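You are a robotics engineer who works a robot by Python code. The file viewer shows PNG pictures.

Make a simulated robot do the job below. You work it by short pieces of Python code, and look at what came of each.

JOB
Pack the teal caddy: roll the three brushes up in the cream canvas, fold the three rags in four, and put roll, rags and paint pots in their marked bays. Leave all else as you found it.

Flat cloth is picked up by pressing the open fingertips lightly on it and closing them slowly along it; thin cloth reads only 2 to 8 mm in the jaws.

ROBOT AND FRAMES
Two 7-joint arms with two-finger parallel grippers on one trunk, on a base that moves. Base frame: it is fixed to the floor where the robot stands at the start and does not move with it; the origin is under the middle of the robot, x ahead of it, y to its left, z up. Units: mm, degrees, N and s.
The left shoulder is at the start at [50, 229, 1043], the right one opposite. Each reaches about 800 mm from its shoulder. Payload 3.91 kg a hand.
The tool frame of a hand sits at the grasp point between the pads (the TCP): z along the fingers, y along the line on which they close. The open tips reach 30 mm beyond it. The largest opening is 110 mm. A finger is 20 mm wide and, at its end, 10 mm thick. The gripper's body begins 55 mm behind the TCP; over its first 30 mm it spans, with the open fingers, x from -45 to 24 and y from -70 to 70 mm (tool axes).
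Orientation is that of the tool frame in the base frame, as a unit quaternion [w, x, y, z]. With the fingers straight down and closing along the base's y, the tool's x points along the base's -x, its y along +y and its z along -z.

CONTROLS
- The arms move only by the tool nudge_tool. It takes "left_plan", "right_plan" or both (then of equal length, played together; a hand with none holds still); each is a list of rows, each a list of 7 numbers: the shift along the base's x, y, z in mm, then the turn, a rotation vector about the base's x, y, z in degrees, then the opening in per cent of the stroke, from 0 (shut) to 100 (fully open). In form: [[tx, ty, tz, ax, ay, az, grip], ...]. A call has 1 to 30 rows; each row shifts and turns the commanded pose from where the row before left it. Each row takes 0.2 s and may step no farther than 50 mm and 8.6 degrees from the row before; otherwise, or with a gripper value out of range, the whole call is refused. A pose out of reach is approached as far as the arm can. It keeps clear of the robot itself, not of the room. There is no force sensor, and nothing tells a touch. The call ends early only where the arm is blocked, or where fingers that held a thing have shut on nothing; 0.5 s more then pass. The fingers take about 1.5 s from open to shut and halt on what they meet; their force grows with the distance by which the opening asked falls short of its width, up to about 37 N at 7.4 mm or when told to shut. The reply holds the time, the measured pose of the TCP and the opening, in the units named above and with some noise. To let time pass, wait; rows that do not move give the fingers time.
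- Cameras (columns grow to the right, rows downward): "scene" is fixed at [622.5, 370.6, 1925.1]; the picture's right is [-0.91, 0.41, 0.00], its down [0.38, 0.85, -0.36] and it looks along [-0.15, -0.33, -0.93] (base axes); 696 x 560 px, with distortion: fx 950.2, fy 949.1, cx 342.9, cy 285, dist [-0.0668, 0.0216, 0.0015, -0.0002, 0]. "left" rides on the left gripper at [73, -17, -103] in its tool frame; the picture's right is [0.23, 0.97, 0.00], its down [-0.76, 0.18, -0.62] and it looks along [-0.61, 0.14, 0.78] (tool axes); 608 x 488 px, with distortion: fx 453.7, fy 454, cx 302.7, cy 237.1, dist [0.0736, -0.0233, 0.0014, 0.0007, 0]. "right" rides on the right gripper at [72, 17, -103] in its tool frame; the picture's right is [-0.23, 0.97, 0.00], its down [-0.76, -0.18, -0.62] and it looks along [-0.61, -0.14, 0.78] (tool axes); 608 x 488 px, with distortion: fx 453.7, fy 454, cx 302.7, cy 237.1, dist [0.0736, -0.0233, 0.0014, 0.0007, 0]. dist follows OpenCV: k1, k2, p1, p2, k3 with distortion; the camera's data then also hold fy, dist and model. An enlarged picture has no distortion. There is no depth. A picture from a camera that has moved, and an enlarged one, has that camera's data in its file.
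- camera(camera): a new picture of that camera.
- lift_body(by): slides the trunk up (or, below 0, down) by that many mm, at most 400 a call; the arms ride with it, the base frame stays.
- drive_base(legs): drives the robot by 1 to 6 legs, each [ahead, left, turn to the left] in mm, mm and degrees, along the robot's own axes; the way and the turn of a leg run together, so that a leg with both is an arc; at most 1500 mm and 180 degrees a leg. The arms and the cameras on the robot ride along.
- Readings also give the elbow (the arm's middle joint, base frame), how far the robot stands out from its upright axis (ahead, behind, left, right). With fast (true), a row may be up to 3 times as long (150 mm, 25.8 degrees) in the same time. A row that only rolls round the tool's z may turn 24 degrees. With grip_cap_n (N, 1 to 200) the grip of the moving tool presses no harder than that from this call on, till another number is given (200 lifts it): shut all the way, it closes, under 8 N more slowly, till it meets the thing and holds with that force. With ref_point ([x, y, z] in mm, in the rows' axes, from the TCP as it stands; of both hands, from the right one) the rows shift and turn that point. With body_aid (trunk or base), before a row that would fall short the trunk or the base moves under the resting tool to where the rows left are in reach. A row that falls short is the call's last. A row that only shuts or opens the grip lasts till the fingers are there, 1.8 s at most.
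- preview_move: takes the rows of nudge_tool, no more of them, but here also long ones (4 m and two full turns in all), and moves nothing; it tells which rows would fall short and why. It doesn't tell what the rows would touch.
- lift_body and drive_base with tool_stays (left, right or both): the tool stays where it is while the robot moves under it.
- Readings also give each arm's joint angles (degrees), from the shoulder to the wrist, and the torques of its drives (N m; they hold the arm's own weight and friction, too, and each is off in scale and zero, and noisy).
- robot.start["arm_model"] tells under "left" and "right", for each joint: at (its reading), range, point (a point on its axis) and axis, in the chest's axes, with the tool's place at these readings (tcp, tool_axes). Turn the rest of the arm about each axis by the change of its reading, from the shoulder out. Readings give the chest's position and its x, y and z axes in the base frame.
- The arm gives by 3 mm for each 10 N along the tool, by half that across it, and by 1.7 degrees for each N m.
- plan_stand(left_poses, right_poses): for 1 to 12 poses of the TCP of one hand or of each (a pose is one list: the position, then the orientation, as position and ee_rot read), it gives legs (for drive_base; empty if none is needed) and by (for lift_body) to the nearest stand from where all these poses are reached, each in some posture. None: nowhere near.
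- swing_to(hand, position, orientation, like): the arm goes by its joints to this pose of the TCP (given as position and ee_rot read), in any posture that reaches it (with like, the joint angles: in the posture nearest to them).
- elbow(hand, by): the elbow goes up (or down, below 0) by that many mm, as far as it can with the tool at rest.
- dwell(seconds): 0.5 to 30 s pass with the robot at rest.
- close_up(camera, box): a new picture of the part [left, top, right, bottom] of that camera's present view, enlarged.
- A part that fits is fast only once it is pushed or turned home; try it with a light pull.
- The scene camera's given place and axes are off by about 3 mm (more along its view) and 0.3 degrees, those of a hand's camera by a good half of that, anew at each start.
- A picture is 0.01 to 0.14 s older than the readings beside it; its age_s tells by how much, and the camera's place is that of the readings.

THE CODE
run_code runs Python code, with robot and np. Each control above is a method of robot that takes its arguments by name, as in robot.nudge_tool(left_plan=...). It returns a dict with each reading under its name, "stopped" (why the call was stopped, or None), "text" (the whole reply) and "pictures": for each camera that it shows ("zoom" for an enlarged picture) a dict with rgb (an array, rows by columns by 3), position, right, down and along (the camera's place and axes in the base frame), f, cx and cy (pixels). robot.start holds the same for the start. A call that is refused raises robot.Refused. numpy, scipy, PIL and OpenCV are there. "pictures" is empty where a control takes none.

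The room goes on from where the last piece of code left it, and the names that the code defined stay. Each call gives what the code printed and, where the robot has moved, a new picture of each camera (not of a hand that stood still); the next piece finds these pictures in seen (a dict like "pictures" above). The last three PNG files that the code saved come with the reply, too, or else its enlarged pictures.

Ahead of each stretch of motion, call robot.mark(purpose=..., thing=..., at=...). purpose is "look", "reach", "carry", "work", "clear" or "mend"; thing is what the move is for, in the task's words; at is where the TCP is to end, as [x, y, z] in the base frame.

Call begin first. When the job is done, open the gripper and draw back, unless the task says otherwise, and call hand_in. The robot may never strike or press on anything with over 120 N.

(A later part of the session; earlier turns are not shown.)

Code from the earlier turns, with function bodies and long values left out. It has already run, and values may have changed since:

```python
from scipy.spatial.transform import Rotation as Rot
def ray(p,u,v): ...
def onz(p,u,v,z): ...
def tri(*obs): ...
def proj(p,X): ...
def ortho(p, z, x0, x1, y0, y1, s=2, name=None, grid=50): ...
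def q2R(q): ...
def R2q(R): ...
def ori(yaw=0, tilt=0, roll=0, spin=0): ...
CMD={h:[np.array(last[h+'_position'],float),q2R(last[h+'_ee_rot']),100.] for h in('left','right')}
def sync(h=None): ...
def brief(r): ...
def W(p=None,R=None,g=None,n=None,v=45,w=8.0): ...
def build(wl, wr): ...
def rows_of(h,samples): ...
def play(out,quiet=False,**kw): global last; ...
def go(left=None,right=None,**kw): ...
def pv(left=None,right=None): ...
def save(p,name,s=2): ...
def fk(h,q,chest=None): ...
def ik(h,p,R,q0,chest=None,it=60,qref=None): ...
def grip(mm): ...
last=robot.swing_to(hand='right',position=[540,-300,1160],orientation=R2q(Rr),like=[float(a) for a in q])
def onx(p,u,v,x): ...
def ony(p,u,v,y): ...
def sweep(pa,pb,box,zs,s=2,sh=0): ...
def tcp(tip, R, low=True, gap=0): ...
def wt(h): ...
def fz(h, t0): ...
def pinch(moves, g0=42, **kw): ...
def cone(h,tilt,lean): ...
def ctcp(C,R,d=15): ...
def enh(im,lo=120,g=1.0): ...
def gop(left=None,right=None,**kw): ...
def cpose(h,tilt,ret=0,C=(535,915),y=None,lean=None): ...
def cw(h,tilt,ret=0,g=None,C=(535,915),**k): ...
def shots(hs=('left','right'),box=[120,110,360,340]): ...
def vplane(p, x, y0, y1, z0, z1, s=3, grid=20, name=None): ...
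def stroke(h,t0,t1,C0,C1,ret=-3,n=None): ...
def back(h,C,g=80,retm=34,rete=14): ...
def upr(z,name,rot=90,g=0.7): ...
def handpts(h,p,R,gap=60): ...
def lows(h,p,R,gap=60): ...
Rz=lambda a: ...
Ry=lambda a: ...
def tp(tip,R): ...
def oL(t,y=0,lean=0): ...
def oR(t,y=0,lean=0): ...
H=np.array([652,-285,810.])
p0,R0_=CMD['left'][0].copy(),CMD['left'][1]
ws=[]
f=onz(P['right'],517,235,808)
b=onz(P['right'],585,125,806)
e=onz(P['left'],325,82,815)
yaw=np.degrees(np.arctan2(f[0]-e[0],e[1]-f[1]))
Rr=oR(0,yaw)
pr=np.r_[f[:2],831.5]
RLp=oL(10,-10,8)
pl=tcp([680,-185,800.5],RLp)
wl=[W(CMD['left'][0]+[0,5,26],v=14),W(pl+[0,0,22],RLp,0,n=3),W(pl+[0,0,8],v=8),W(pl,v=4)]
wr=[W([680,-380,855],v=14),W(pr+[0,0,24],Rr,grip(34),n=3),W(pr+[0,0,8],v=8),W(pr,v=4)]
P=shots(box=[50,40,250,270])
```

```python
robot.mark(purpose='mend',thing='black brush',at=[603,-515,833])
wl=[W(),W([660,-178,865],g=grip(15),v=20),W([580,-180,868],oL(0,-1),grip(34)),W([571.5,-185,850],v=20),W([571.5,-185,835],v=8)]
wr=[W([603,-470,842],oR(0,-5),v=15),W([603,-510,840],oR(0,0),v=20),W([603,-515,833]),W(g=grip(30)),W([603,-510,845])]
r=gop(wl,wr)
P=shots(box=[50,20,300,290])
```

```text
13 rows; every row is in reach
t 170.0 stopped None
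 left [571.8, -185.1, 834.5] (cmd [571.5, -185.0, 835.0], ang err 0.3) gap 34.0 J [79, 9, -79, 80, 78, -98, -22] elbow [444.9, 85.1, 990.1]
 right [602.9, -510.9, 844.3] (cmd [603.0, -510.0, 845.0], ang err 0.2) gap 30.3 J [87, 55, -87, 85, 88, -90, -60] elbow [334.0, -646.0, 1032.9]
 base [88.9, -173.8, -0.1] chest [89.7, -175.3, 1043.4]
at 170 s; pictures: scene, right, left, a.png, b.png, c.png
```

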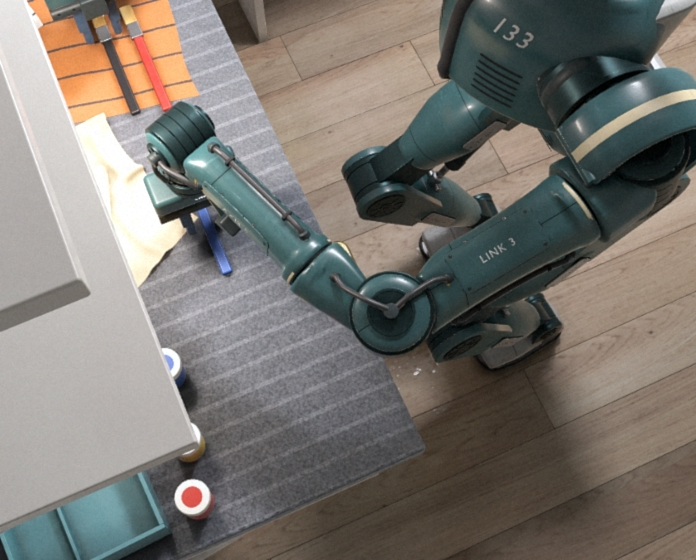

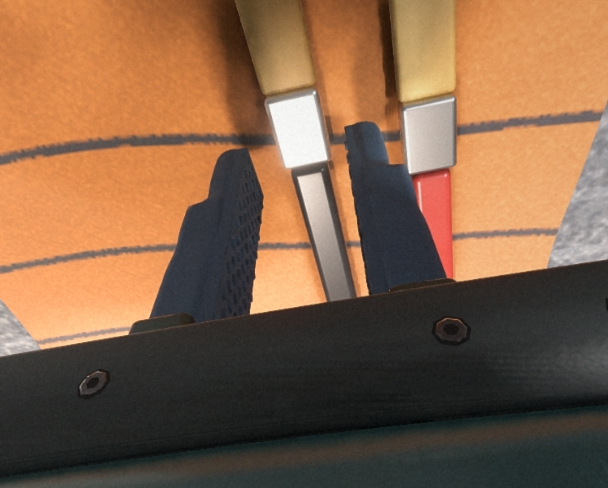

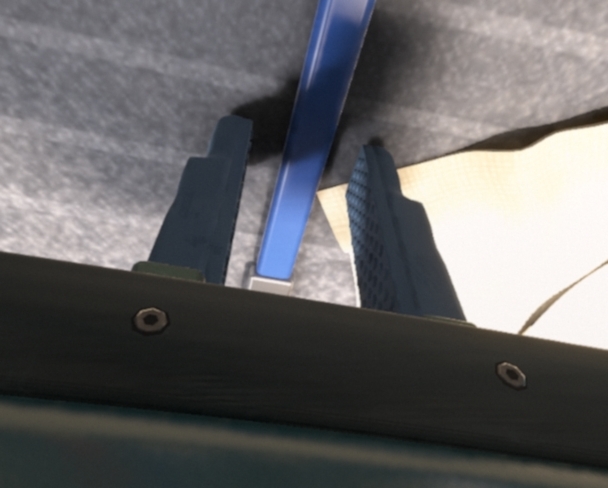

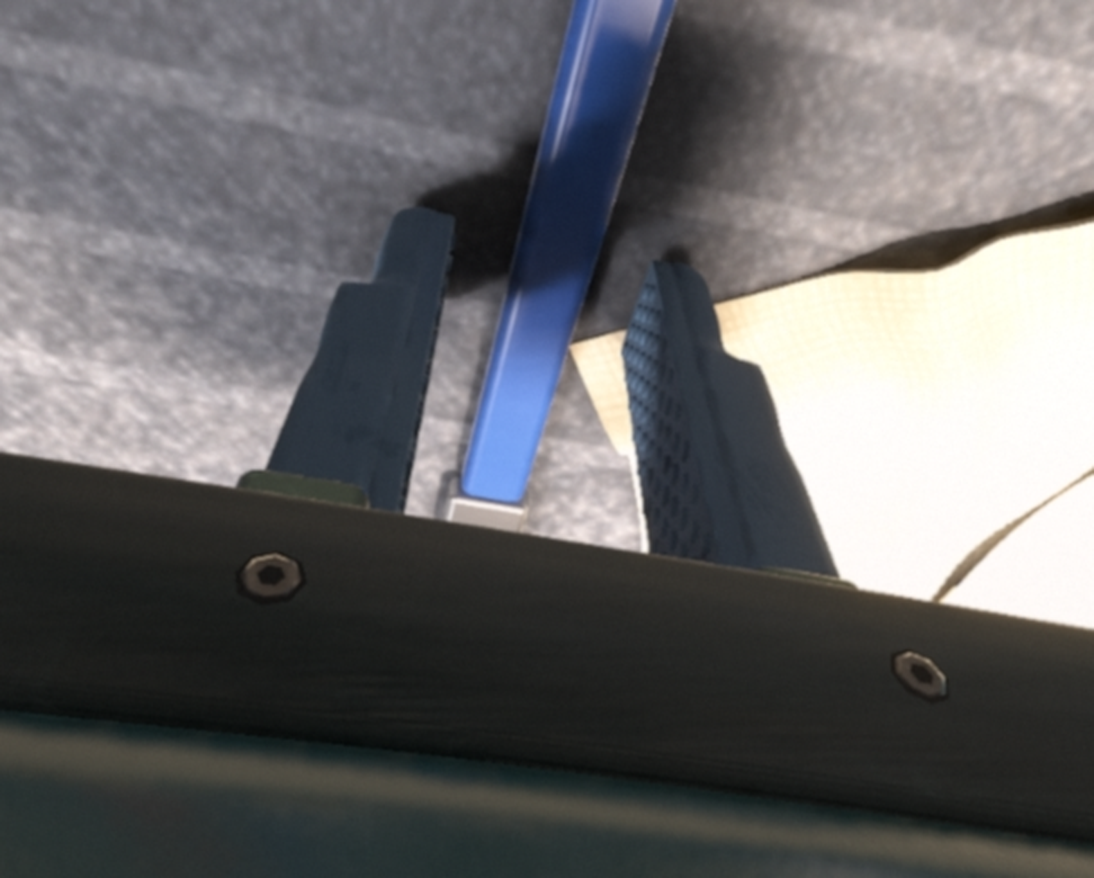

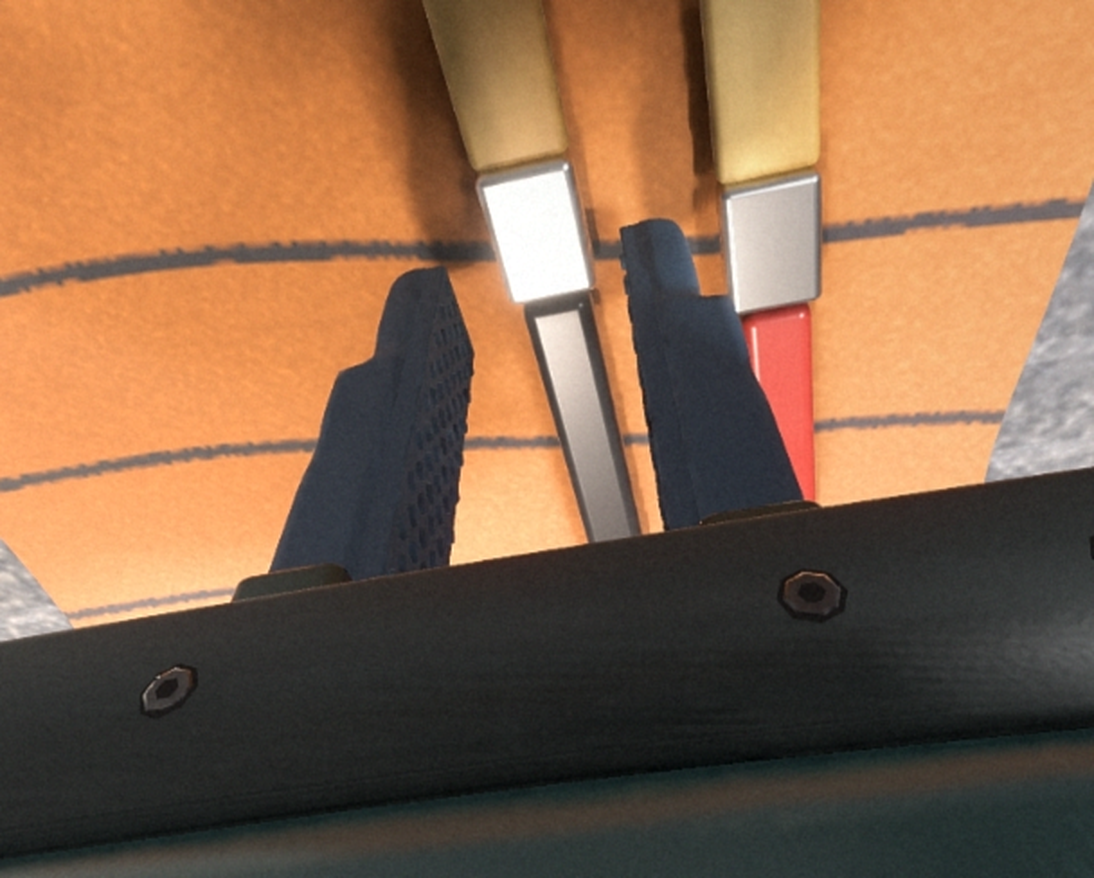

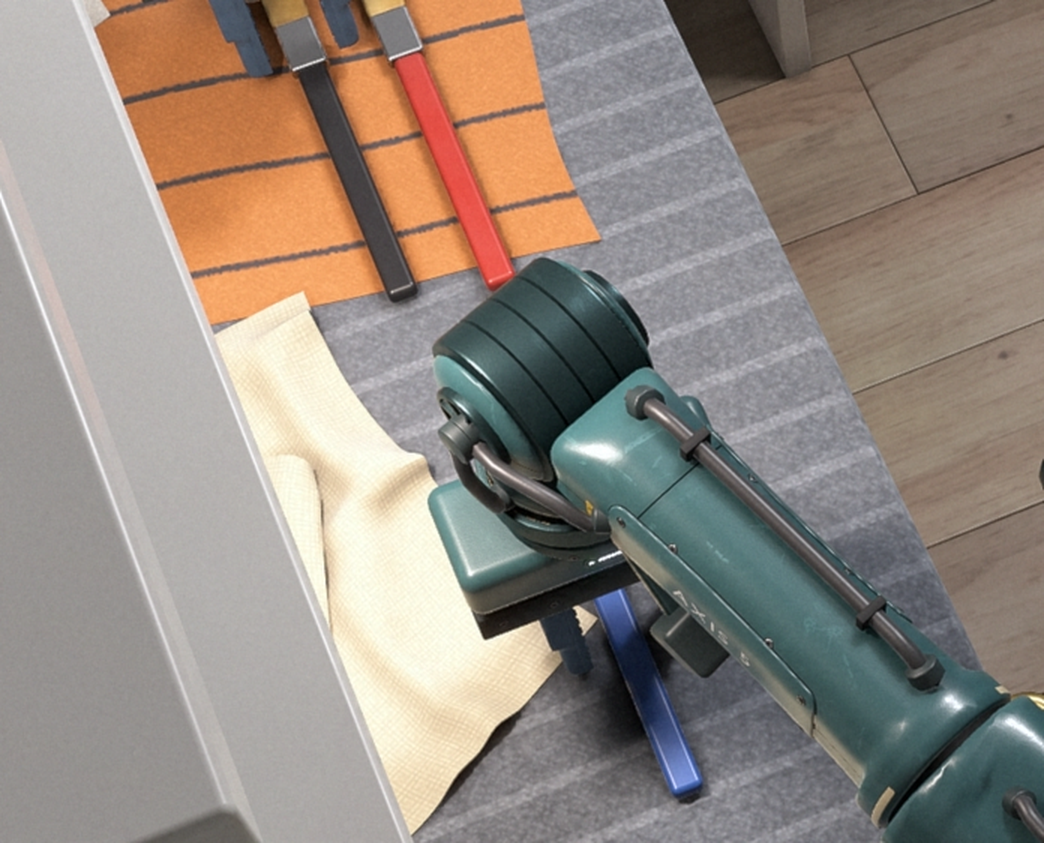

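```python
r=go(left=[W(g=0)],grip_cap_n=20,quiet=True);print(last['left_finger_gap'])
robot.mark(purpose='mend',thing='blue brush',at=[545,100,834.5])
wl=[W([570,-178,860],v=26),W([548,65,865],oL(0,0)),W([545,97,855],v=35),W([545,100,834.5],v=11),W(g=grip(32))]
wr=[W([603,-500,875],v=30),W([600,-400,900],ori(0,15,0,50),grip(36)),W([595,-385,895],ori(0,22,0,35)),W([590,-375,890],ori(0,30,0,20)),W()]
r=gop(wl,wr)
P=shots(box=[50,80,270,320])
ortho(P['z'],803,540,700,-420,-120,s=4,name='c.png',grid=20);ortho(P['right'],803,560,800,-440,-140,s=4,name='a.png',grid=20);
```

```text
13.3
15 rows; every row is in reach
t 175.1 stopped None
 left [545.0, 100.2, 834.3] (cmd [545.0, 100.0, 834.5], ang err 0.1) gap 32.0 J [75, 56, -74, 104, 83, -95, -44] elbow [323.0, 301.0, 1000.8]
 right [589.9, -375.5, 889.4] (cmd [590.0, -375.0, 890.0], ang err 0.3) gap 36.0 J [88, 52, -85, 116, 63, -80, 45] elbow [346.1, -635.9, 1036.0]
 base [88.9, -173.8, -0.1] chest [89.7, -175.4, 1043.2]
at 175 s; pictures: scene, right, left, b.png, c.png, a.png
```

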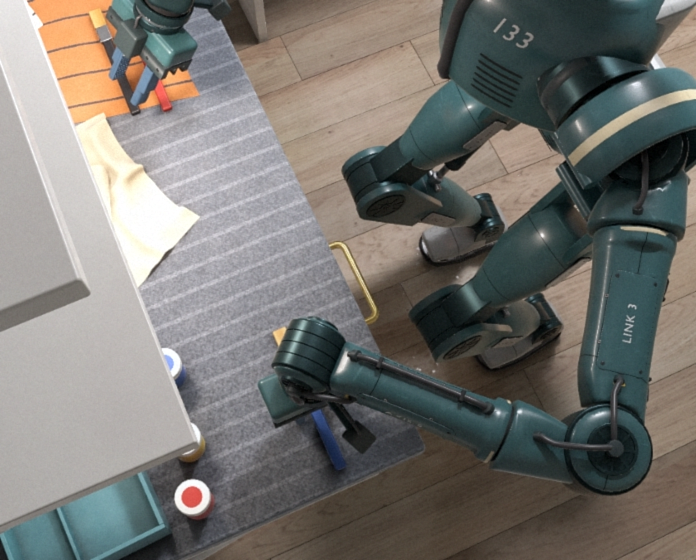

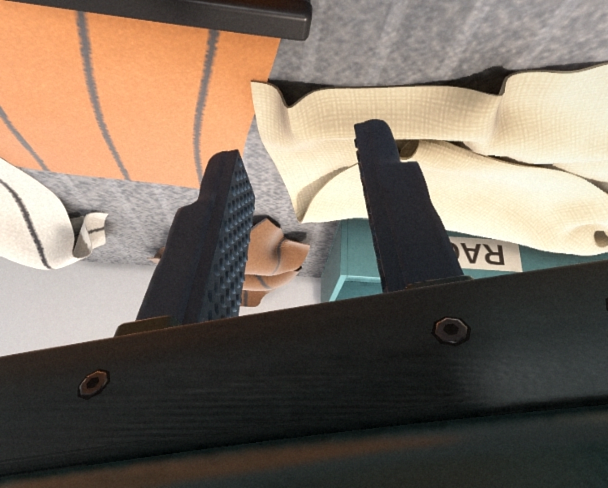

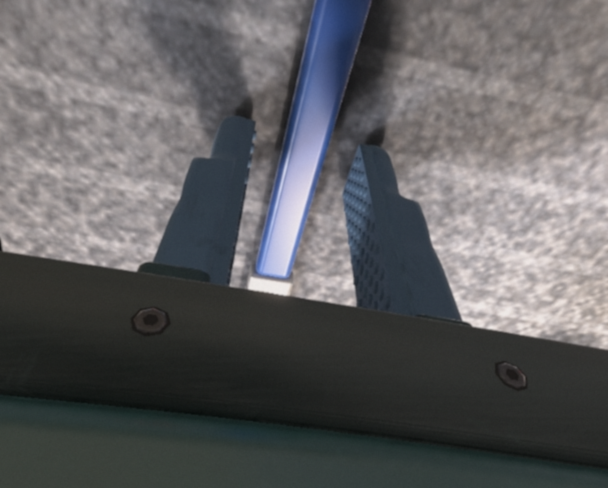

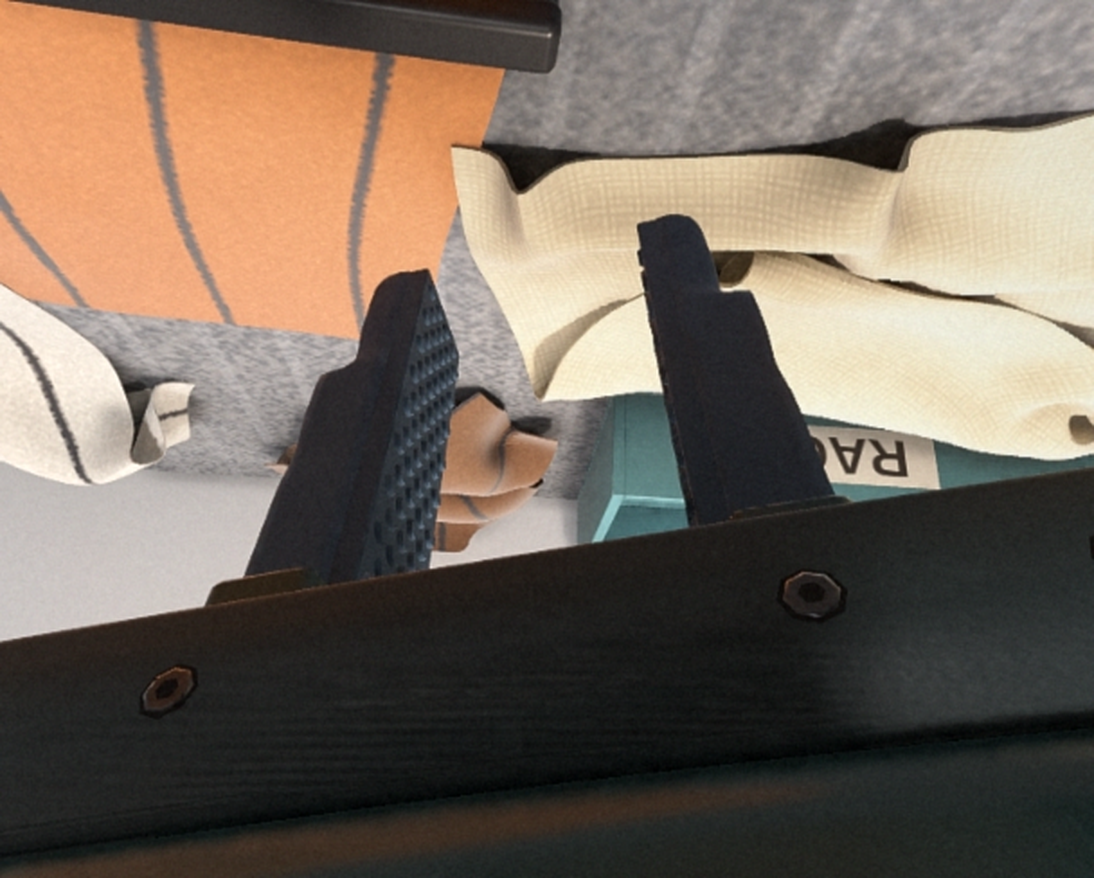

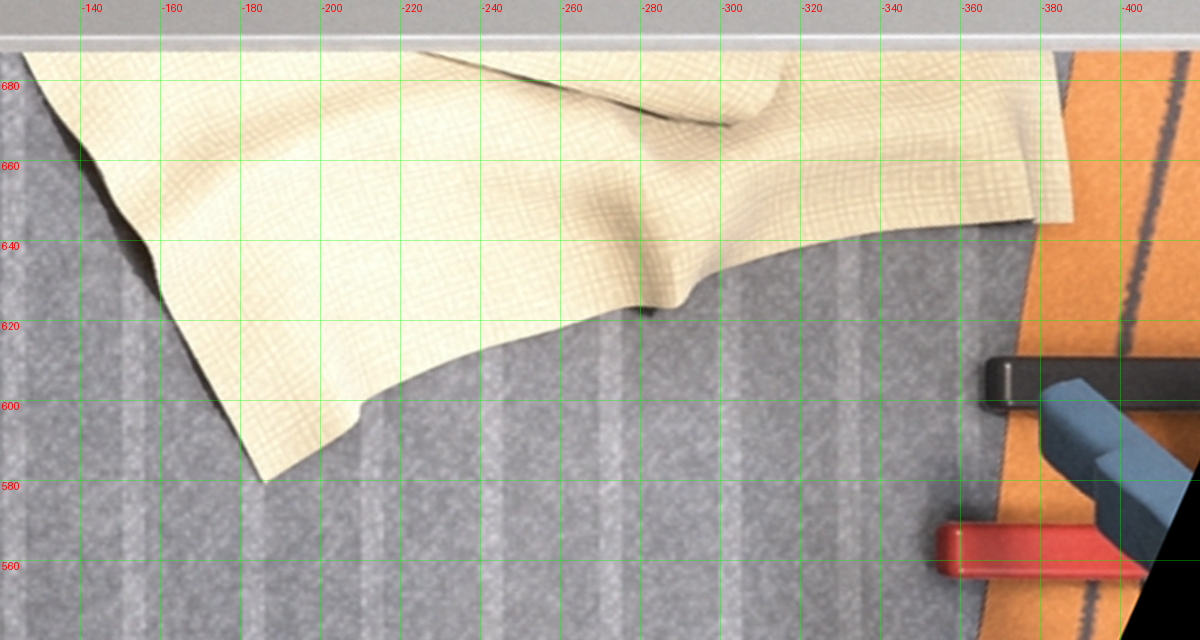

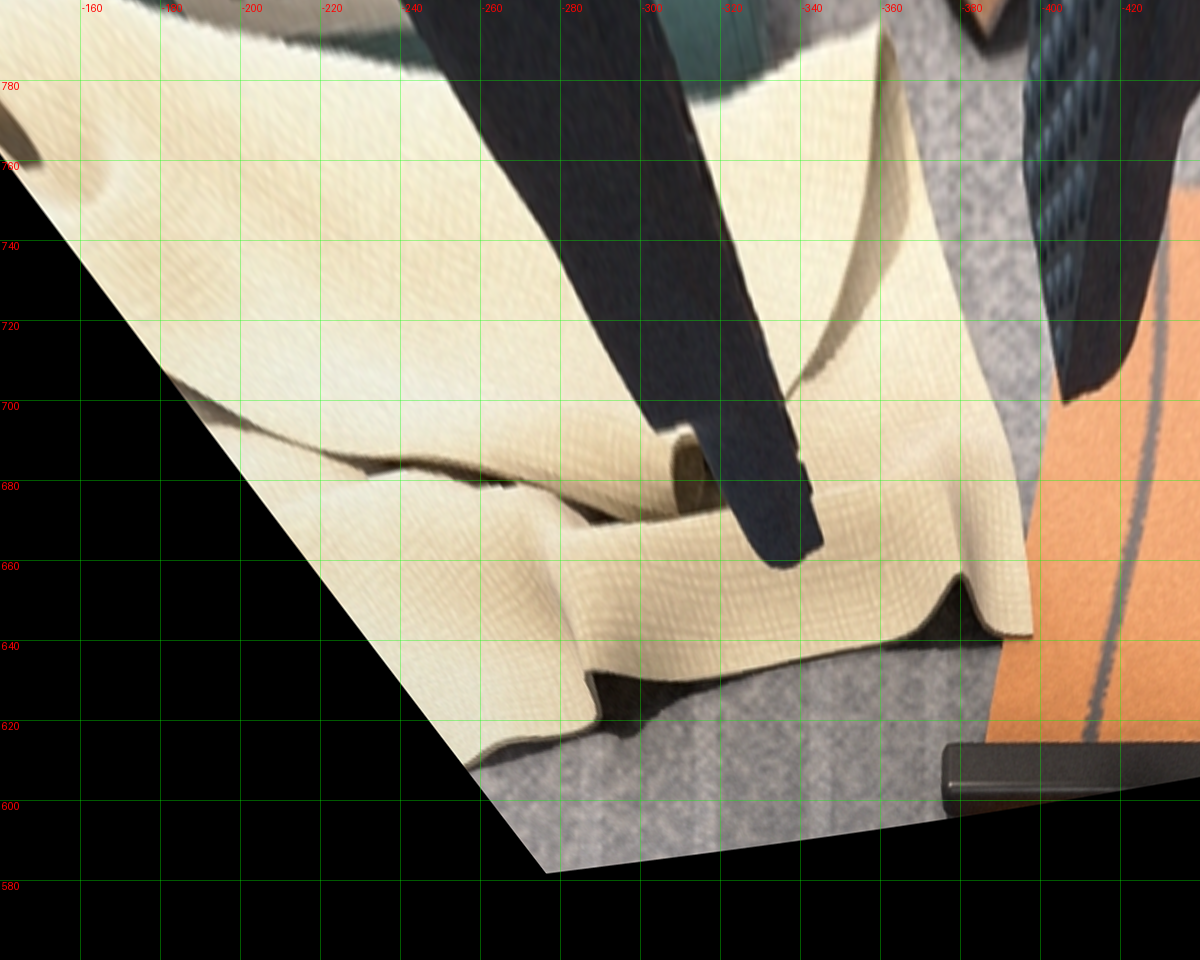

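```python
RLp=oL(0,25);pl=np.array([610,-193,831.3])
RRp=ori(12,28);pr=tcp([664,-361,799.5],RRp)
robot.mark(purpose='mend',thing='flatten the cream canvas',at=pl.tolist())
wl=[W([548,90,865],v=30),W([600,-165,870],RLp,grip(38)),W(pl+[0,0,10],v=20),W(pl,v=5)]
wr=[W(),W(pr+[-10,0,35],RRp,grip(38)),W(pr+[0,0,10],v=20),W(pr,v=5)]
r=gop(wl,wr,grip_cap_n=200)
P=shots(box=None);print(wt('left'),wt('right'))
```

```text
13 rows; every row is in reach
t 178.7 stopped None
 left [610.7, -193.4, 833.3] (cmd [610.0, -193.0, 831.3], ang err 0.1) gap 38.1 J [80, 4, -78, 66, 76, -96, -4] elbow [447.3, 56.9, 994.9]
 right [650.0, -364.5, 830.3] (cmd [650.2, -363.9, 830.7], ang err 0.2) gap 36.0 J [80, 45, -84, 99, 63, -69, 45] elbow [368.1, -610.9, 1003.0]
 base [88.9, -173.8, -0.1] chest [89.3, -175.3, 1043.1]
[ 1.483e+01 -1.100e+00  2.690e+00  0.000e+00  1.000e-02  2.000e-01
 -4.000e-02] [11.52  0.72  7.14  0.95 -0.17  0.29  0.03]
at 179 s; pictures: scene, right, left, a.png, b.png
```

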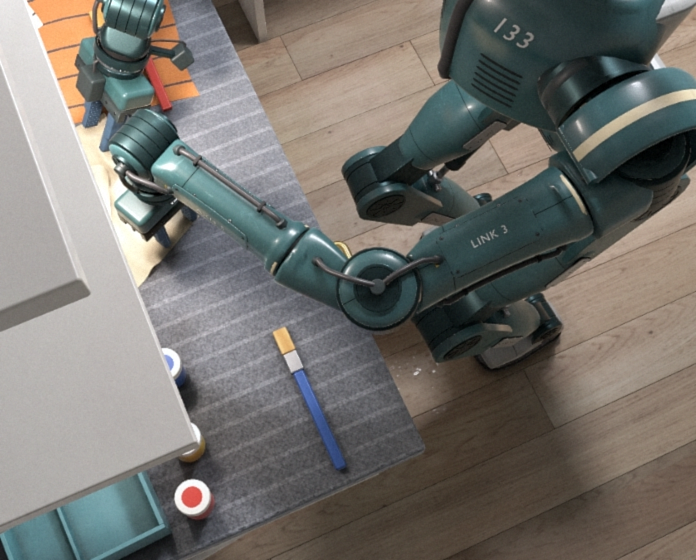

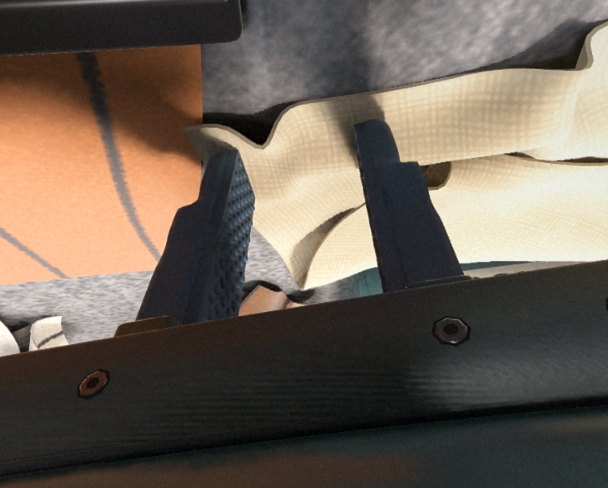

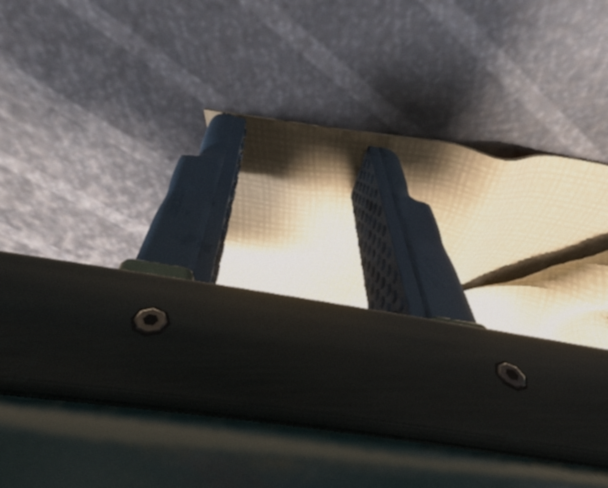

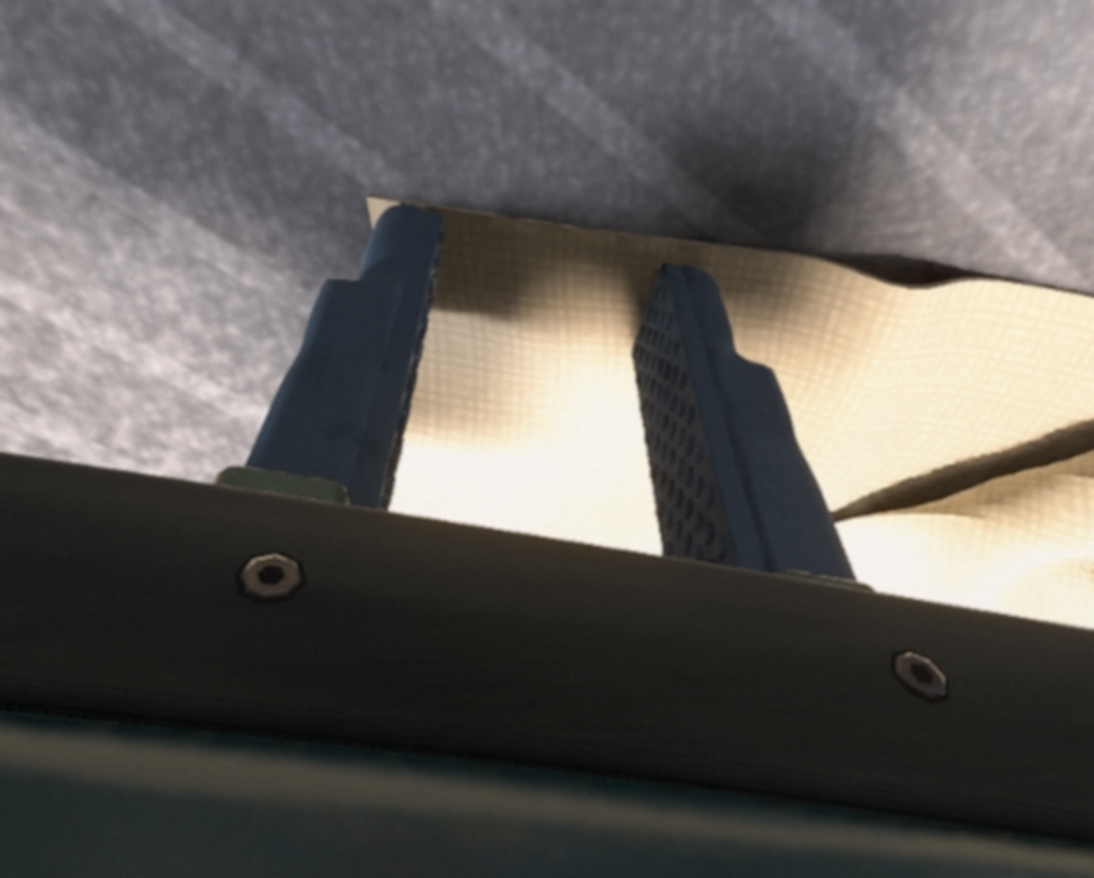

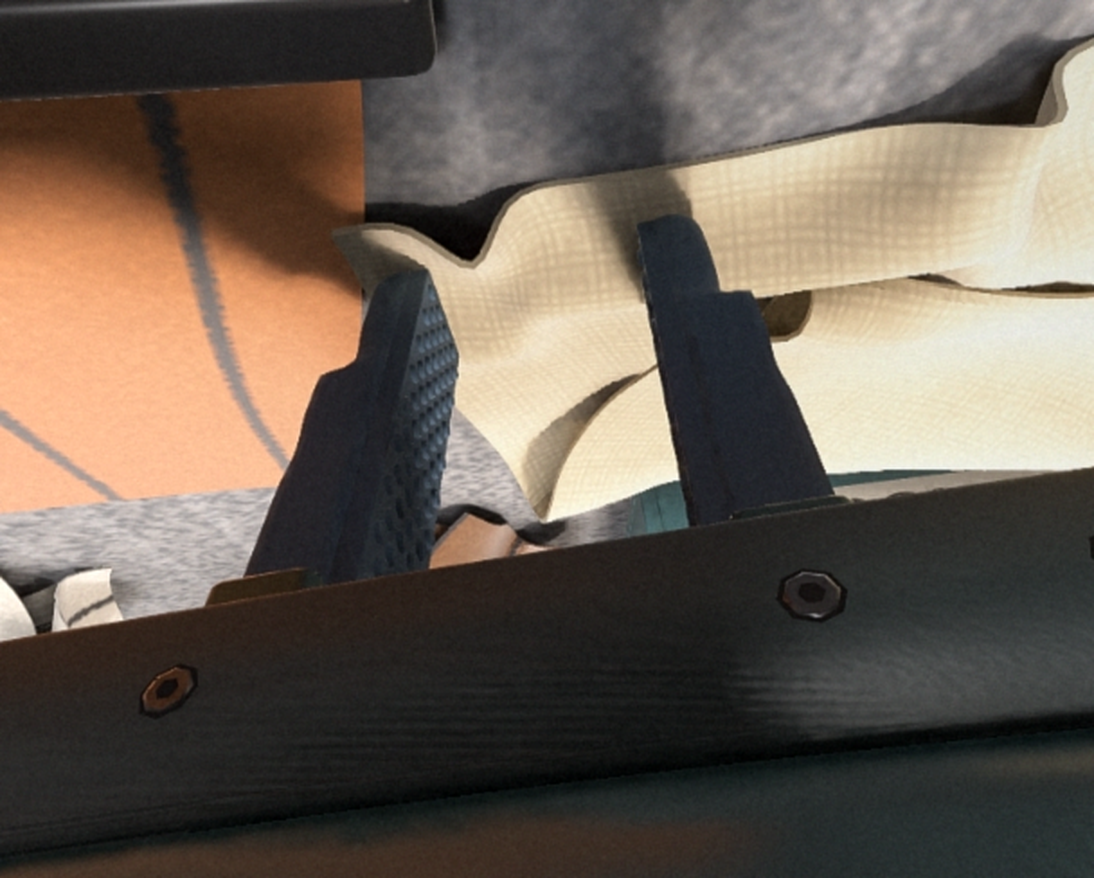

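```python
P=shots(['left','right'],[0,150,696,560]) if False else None
```

```text
at 179 s; pictures: none, as the robot has not moved
```

```python
P=shots(['left','right'],[100,90,420,380]); brief(last); print(CMD)
```

```text
t 178.7 stopped None
 left [610.7, -193.4, 833.3] (cmd [610.0, -193.0, 831.3], ang err 0.1) gap 38.1 J [80, 4, -78, 66, 76, -96, -4] elbow [447.3, 56.9, 994.9]
 right [650.0, -364.5, 830.3] (cmd [650.2, -363.9, 830.7], ang err 0.2) gap 36.0 J [80, 45, -84, 99, 63, -69, 45] elbow [368.1, -610.9, 1003.0]
 base [88.9, -173.8, -0.1] chest [89.3, -175.3, 1043.1]
{'left': [array([ 610. , -193. ,  831.3]), Rotation.from_matrix(array([[-0.42261826,  0.90630779,  0.        ],
                            [ 0.90630779,  0.42261826,  0.        ],
                            [ 0.        ,  0.        , -1.        ]])), 34.48275862068965], 'right': [array([ 650.22362552, -363.92825879,  830.68314341]), Rotation.from_matrix(array([[-8.63653070e-01, -2.07911691e-01,  4.59212483e-01],
                            [-1.83575127e-01,  9.78147601e-01,  9.76086264e-02],
                            [-4.69471563e-01,  6.93889390e-18, -8.82947593e-01]])), 34.48275862068965]}
at 179 s; pictures: a.png, b.png, c.png
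```

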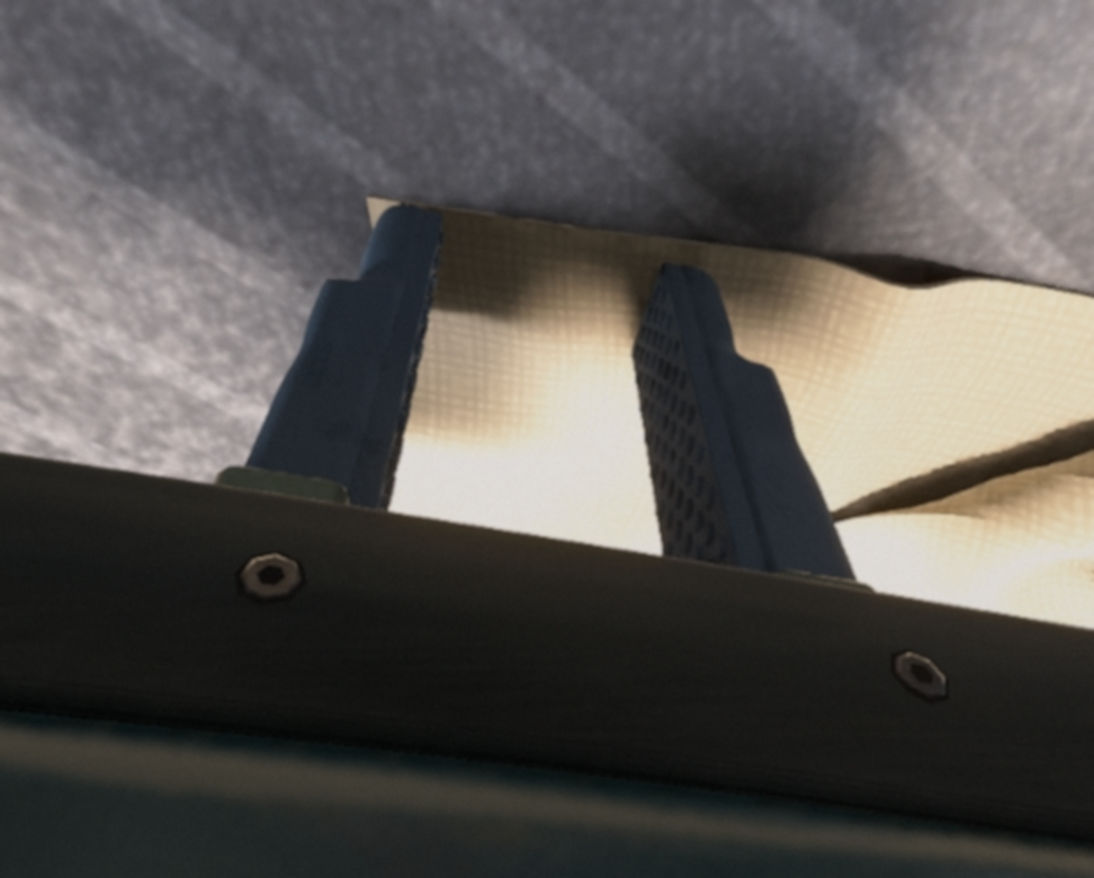

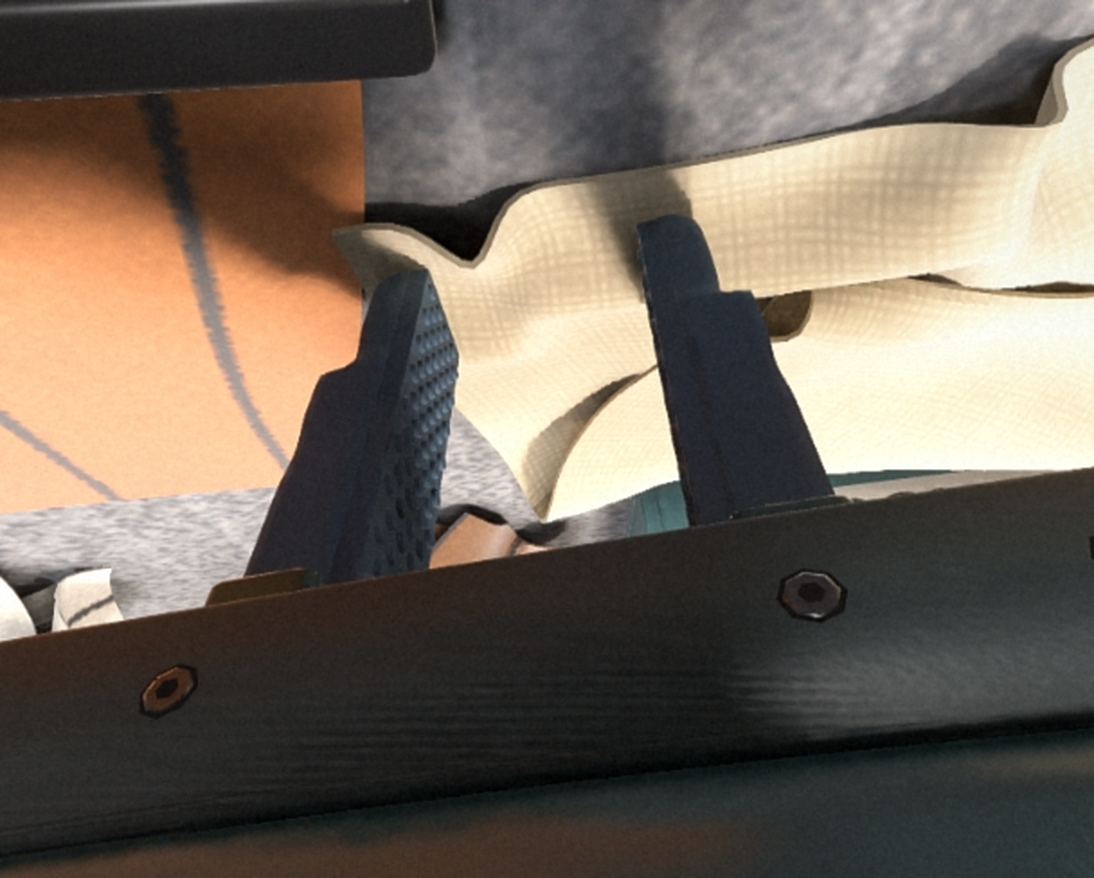

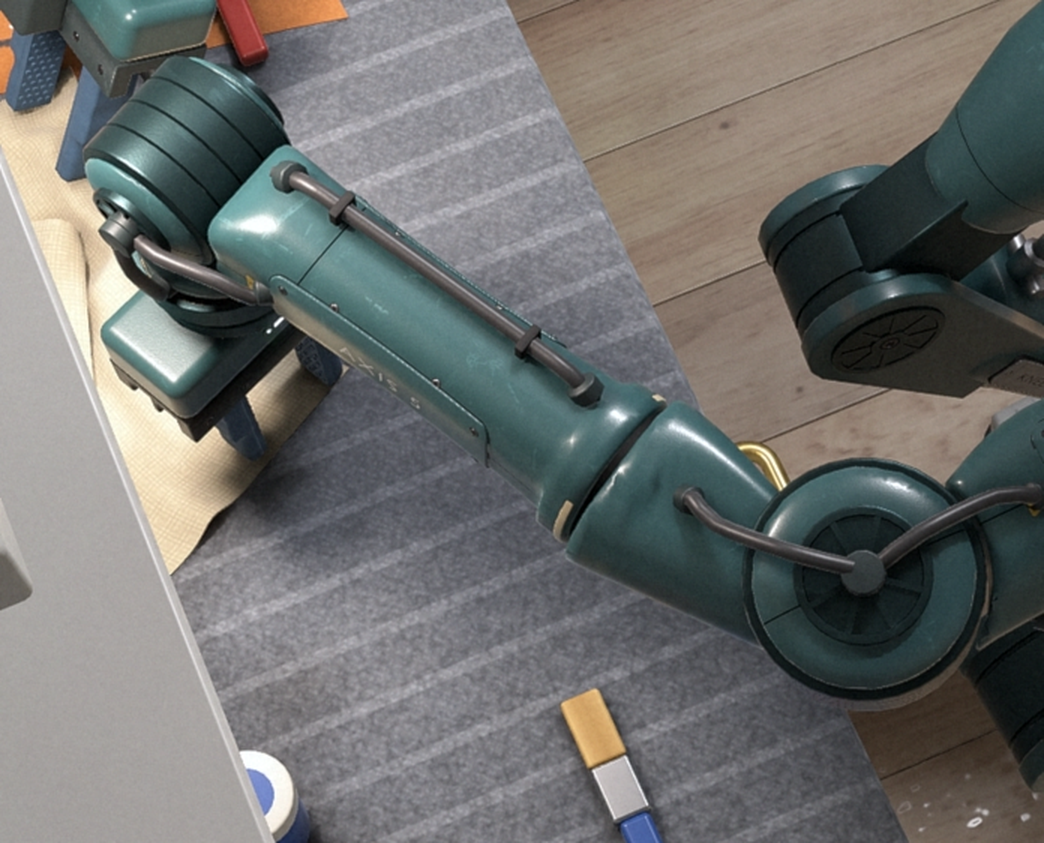

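```python
robot.mark(purpose='mend',thing='cream canvas',at=[610,-193,832])
r=pinch({'left':[0,0,0],'right':[0,1,-1.2]},g0=40)
P=shots(['left','right'],None)
```

```text
t 186.6 stopped None
 left [610.0, -193.7, 833.5] (cmd [610.0, -193.0, 831.3], ang err 0.3) gap 2.7 J [80, 4, -78, 67, 76, -96, -4] elbow [447.0, 57.1, 994.0]
 right [649.7, -363.9, 829.7] (cmd [650.2, -362.9, 829.5], ang err 0.3) gap 3.1 J [79, 45, -84, 99, 63, -69, 45] elbow [367.8, -610.9, 1002.0]
 base [88.9, -173.8, -0.1] chest [89.2, -175.3, 1043.1]
at 187 s; pictures: scene, right, left, a.png, b.png
```

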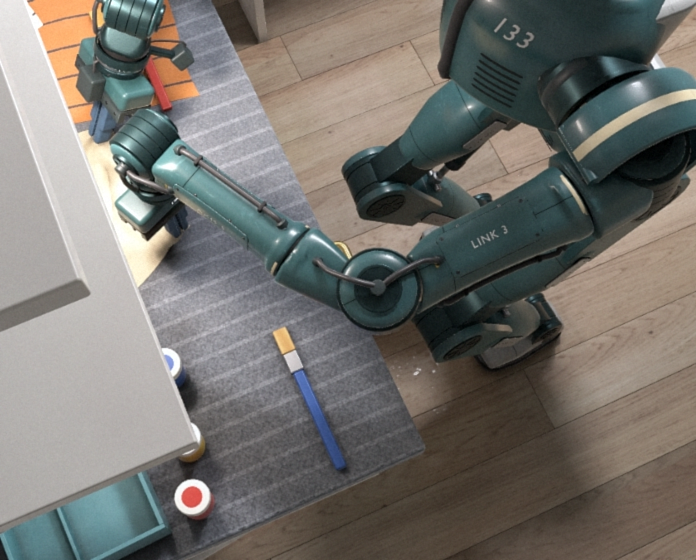

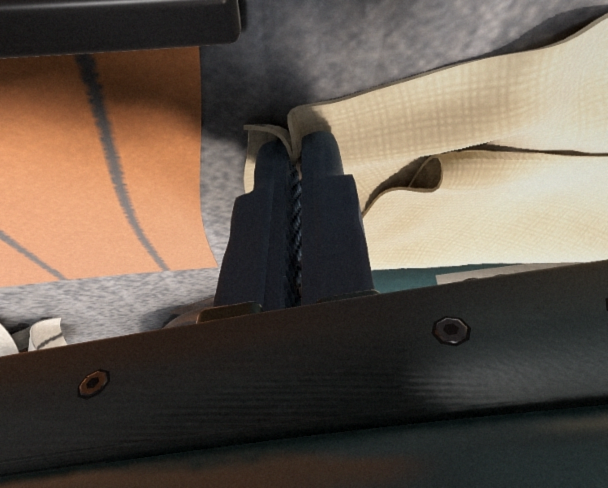

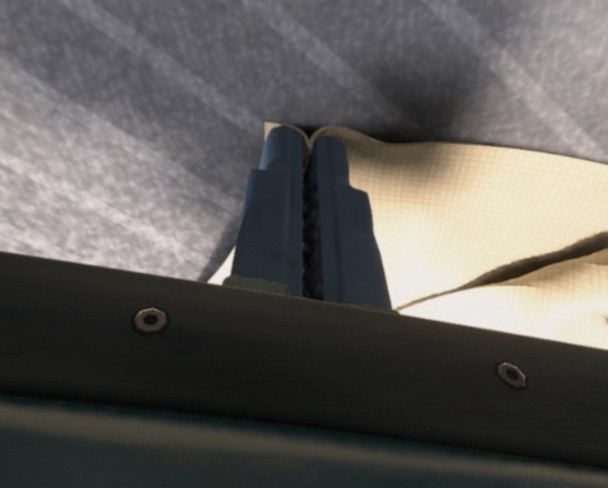

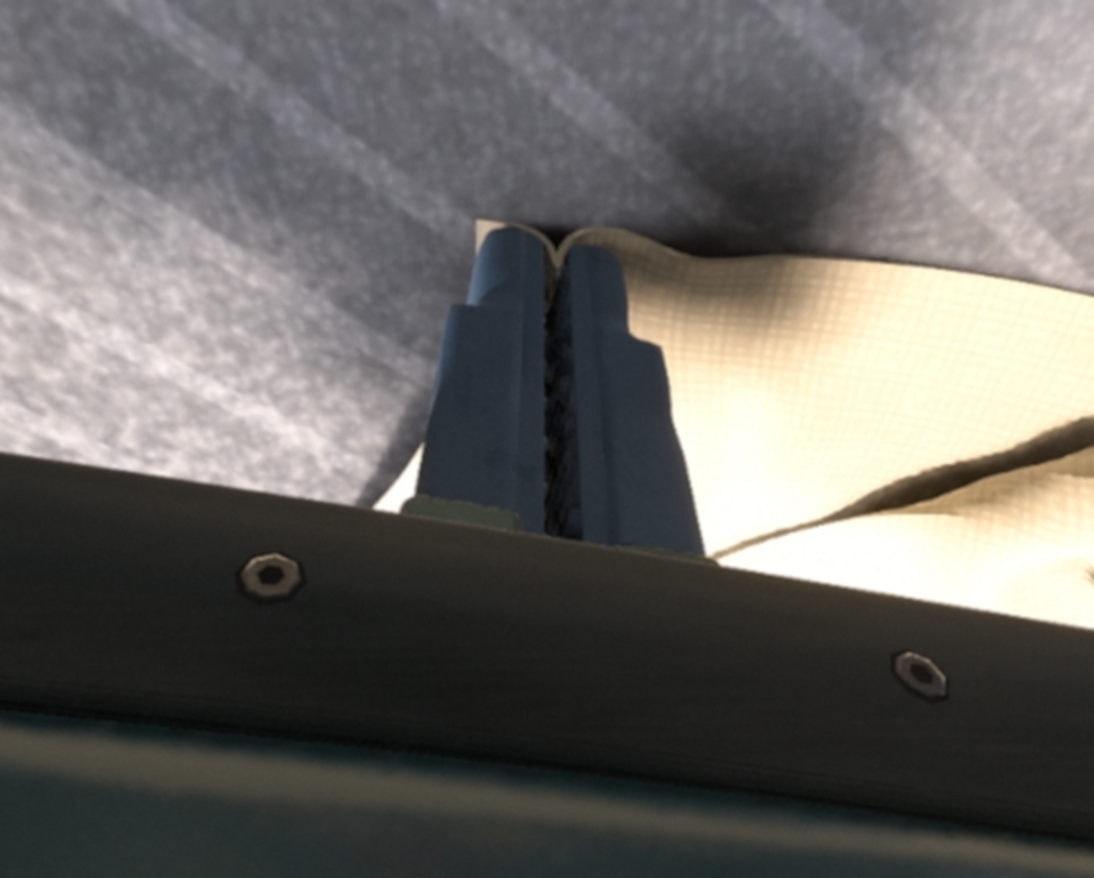

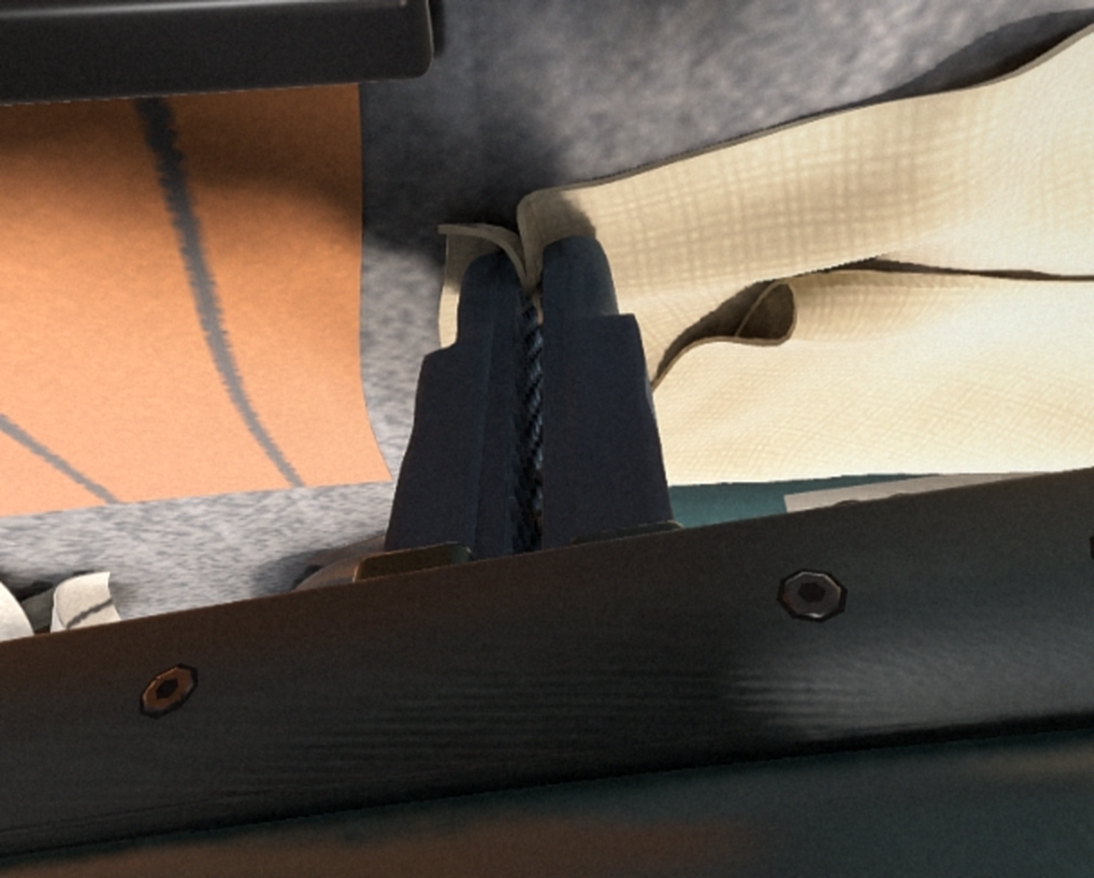

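```python
print(oL(0,0).as_matrix().round(2), oL(50,0).as_matrix().round(2))
def LW(tip,R,**k): return W(tp(tip,R),R,**k)
L=[LW([608,-180,860],oL(5,20),v=30),LW([615,-125,980],oL(30,8),v=35),LW([625,-95,1095],oL(52,0),v=35)]
R=[LW([652,-347,860],ori(10,30),v=30),LW([630,-299,980],ori(4,40),v=35),LW([625,-273,1095],ori(0,52),v=35)]
out=build(L,R);r=pv(out)
for h in out:
    m=[]
    for p,Rr,g in out[h]:
        q=handpts(h,p,Rr) if False else None
print(len(out['left']))
```

```text
[[-0.  1.  0.]
 [ 1.  0.  0.]
 [ 0.  0. -1.]] [[-0.    0.64  0.77]
 [ 1.    0.    0.  ]
 [-0.    0.77 -0.64]]
10 rows; every row is in reach
10
at 187 s; pictures: scene
```

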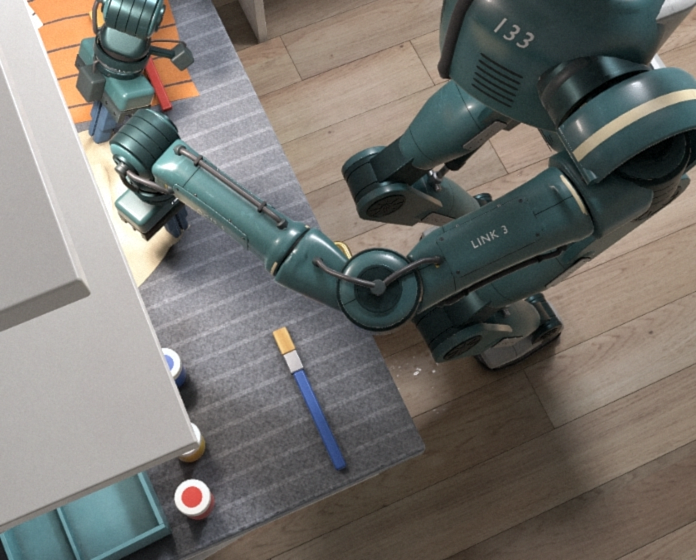

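```python
def shelf(out):
    for h in out:
        m=1e9
        for p,Rr,g in out[h]:
            q=np.vstack(list(handpts(h,p,Rr,g*1.1).values()))
            d=np.hypot(np.maximum(660-q[:,0],0),np.maximum(1235-q[:,2],0)).min();m=min(m,d)
        if out[h]: print(h,'shelf clearance',round(m))
shelf(out)
robot.mark(purpose='mend',thing='cream canvas',at=list(out['left'][-1][0]))
r=play(out)
P=shots(['left','right'],[60,90,400,400])
```

```text
left shelf clearance 66
right shelf clearance 88
t 189.1 stopped None
 left [604.7, -94.2, 1110.2] (cmd [604.5, -95.0, 1111.0], ang err 0.4) gap 2.7 J [106, 29, -73, 108, 59, -97, -18] elbow [408.9, 185.9, 1126.0]
 right [603.9, -274.0, 1109.9] (cmd [604.5, -273.0, 1111.0], ang err 0.3) gap 3.1 J [106, 32, -74, 109, 60, -96, 71] elbow [401.1, -550.9, 1126.0]
 base [88.9, -173.8, -0.1] chest [89.9, -175.4, 1043.8]
at 190 s; pictures: scene, right, left, a.png, b.png, c.png
```

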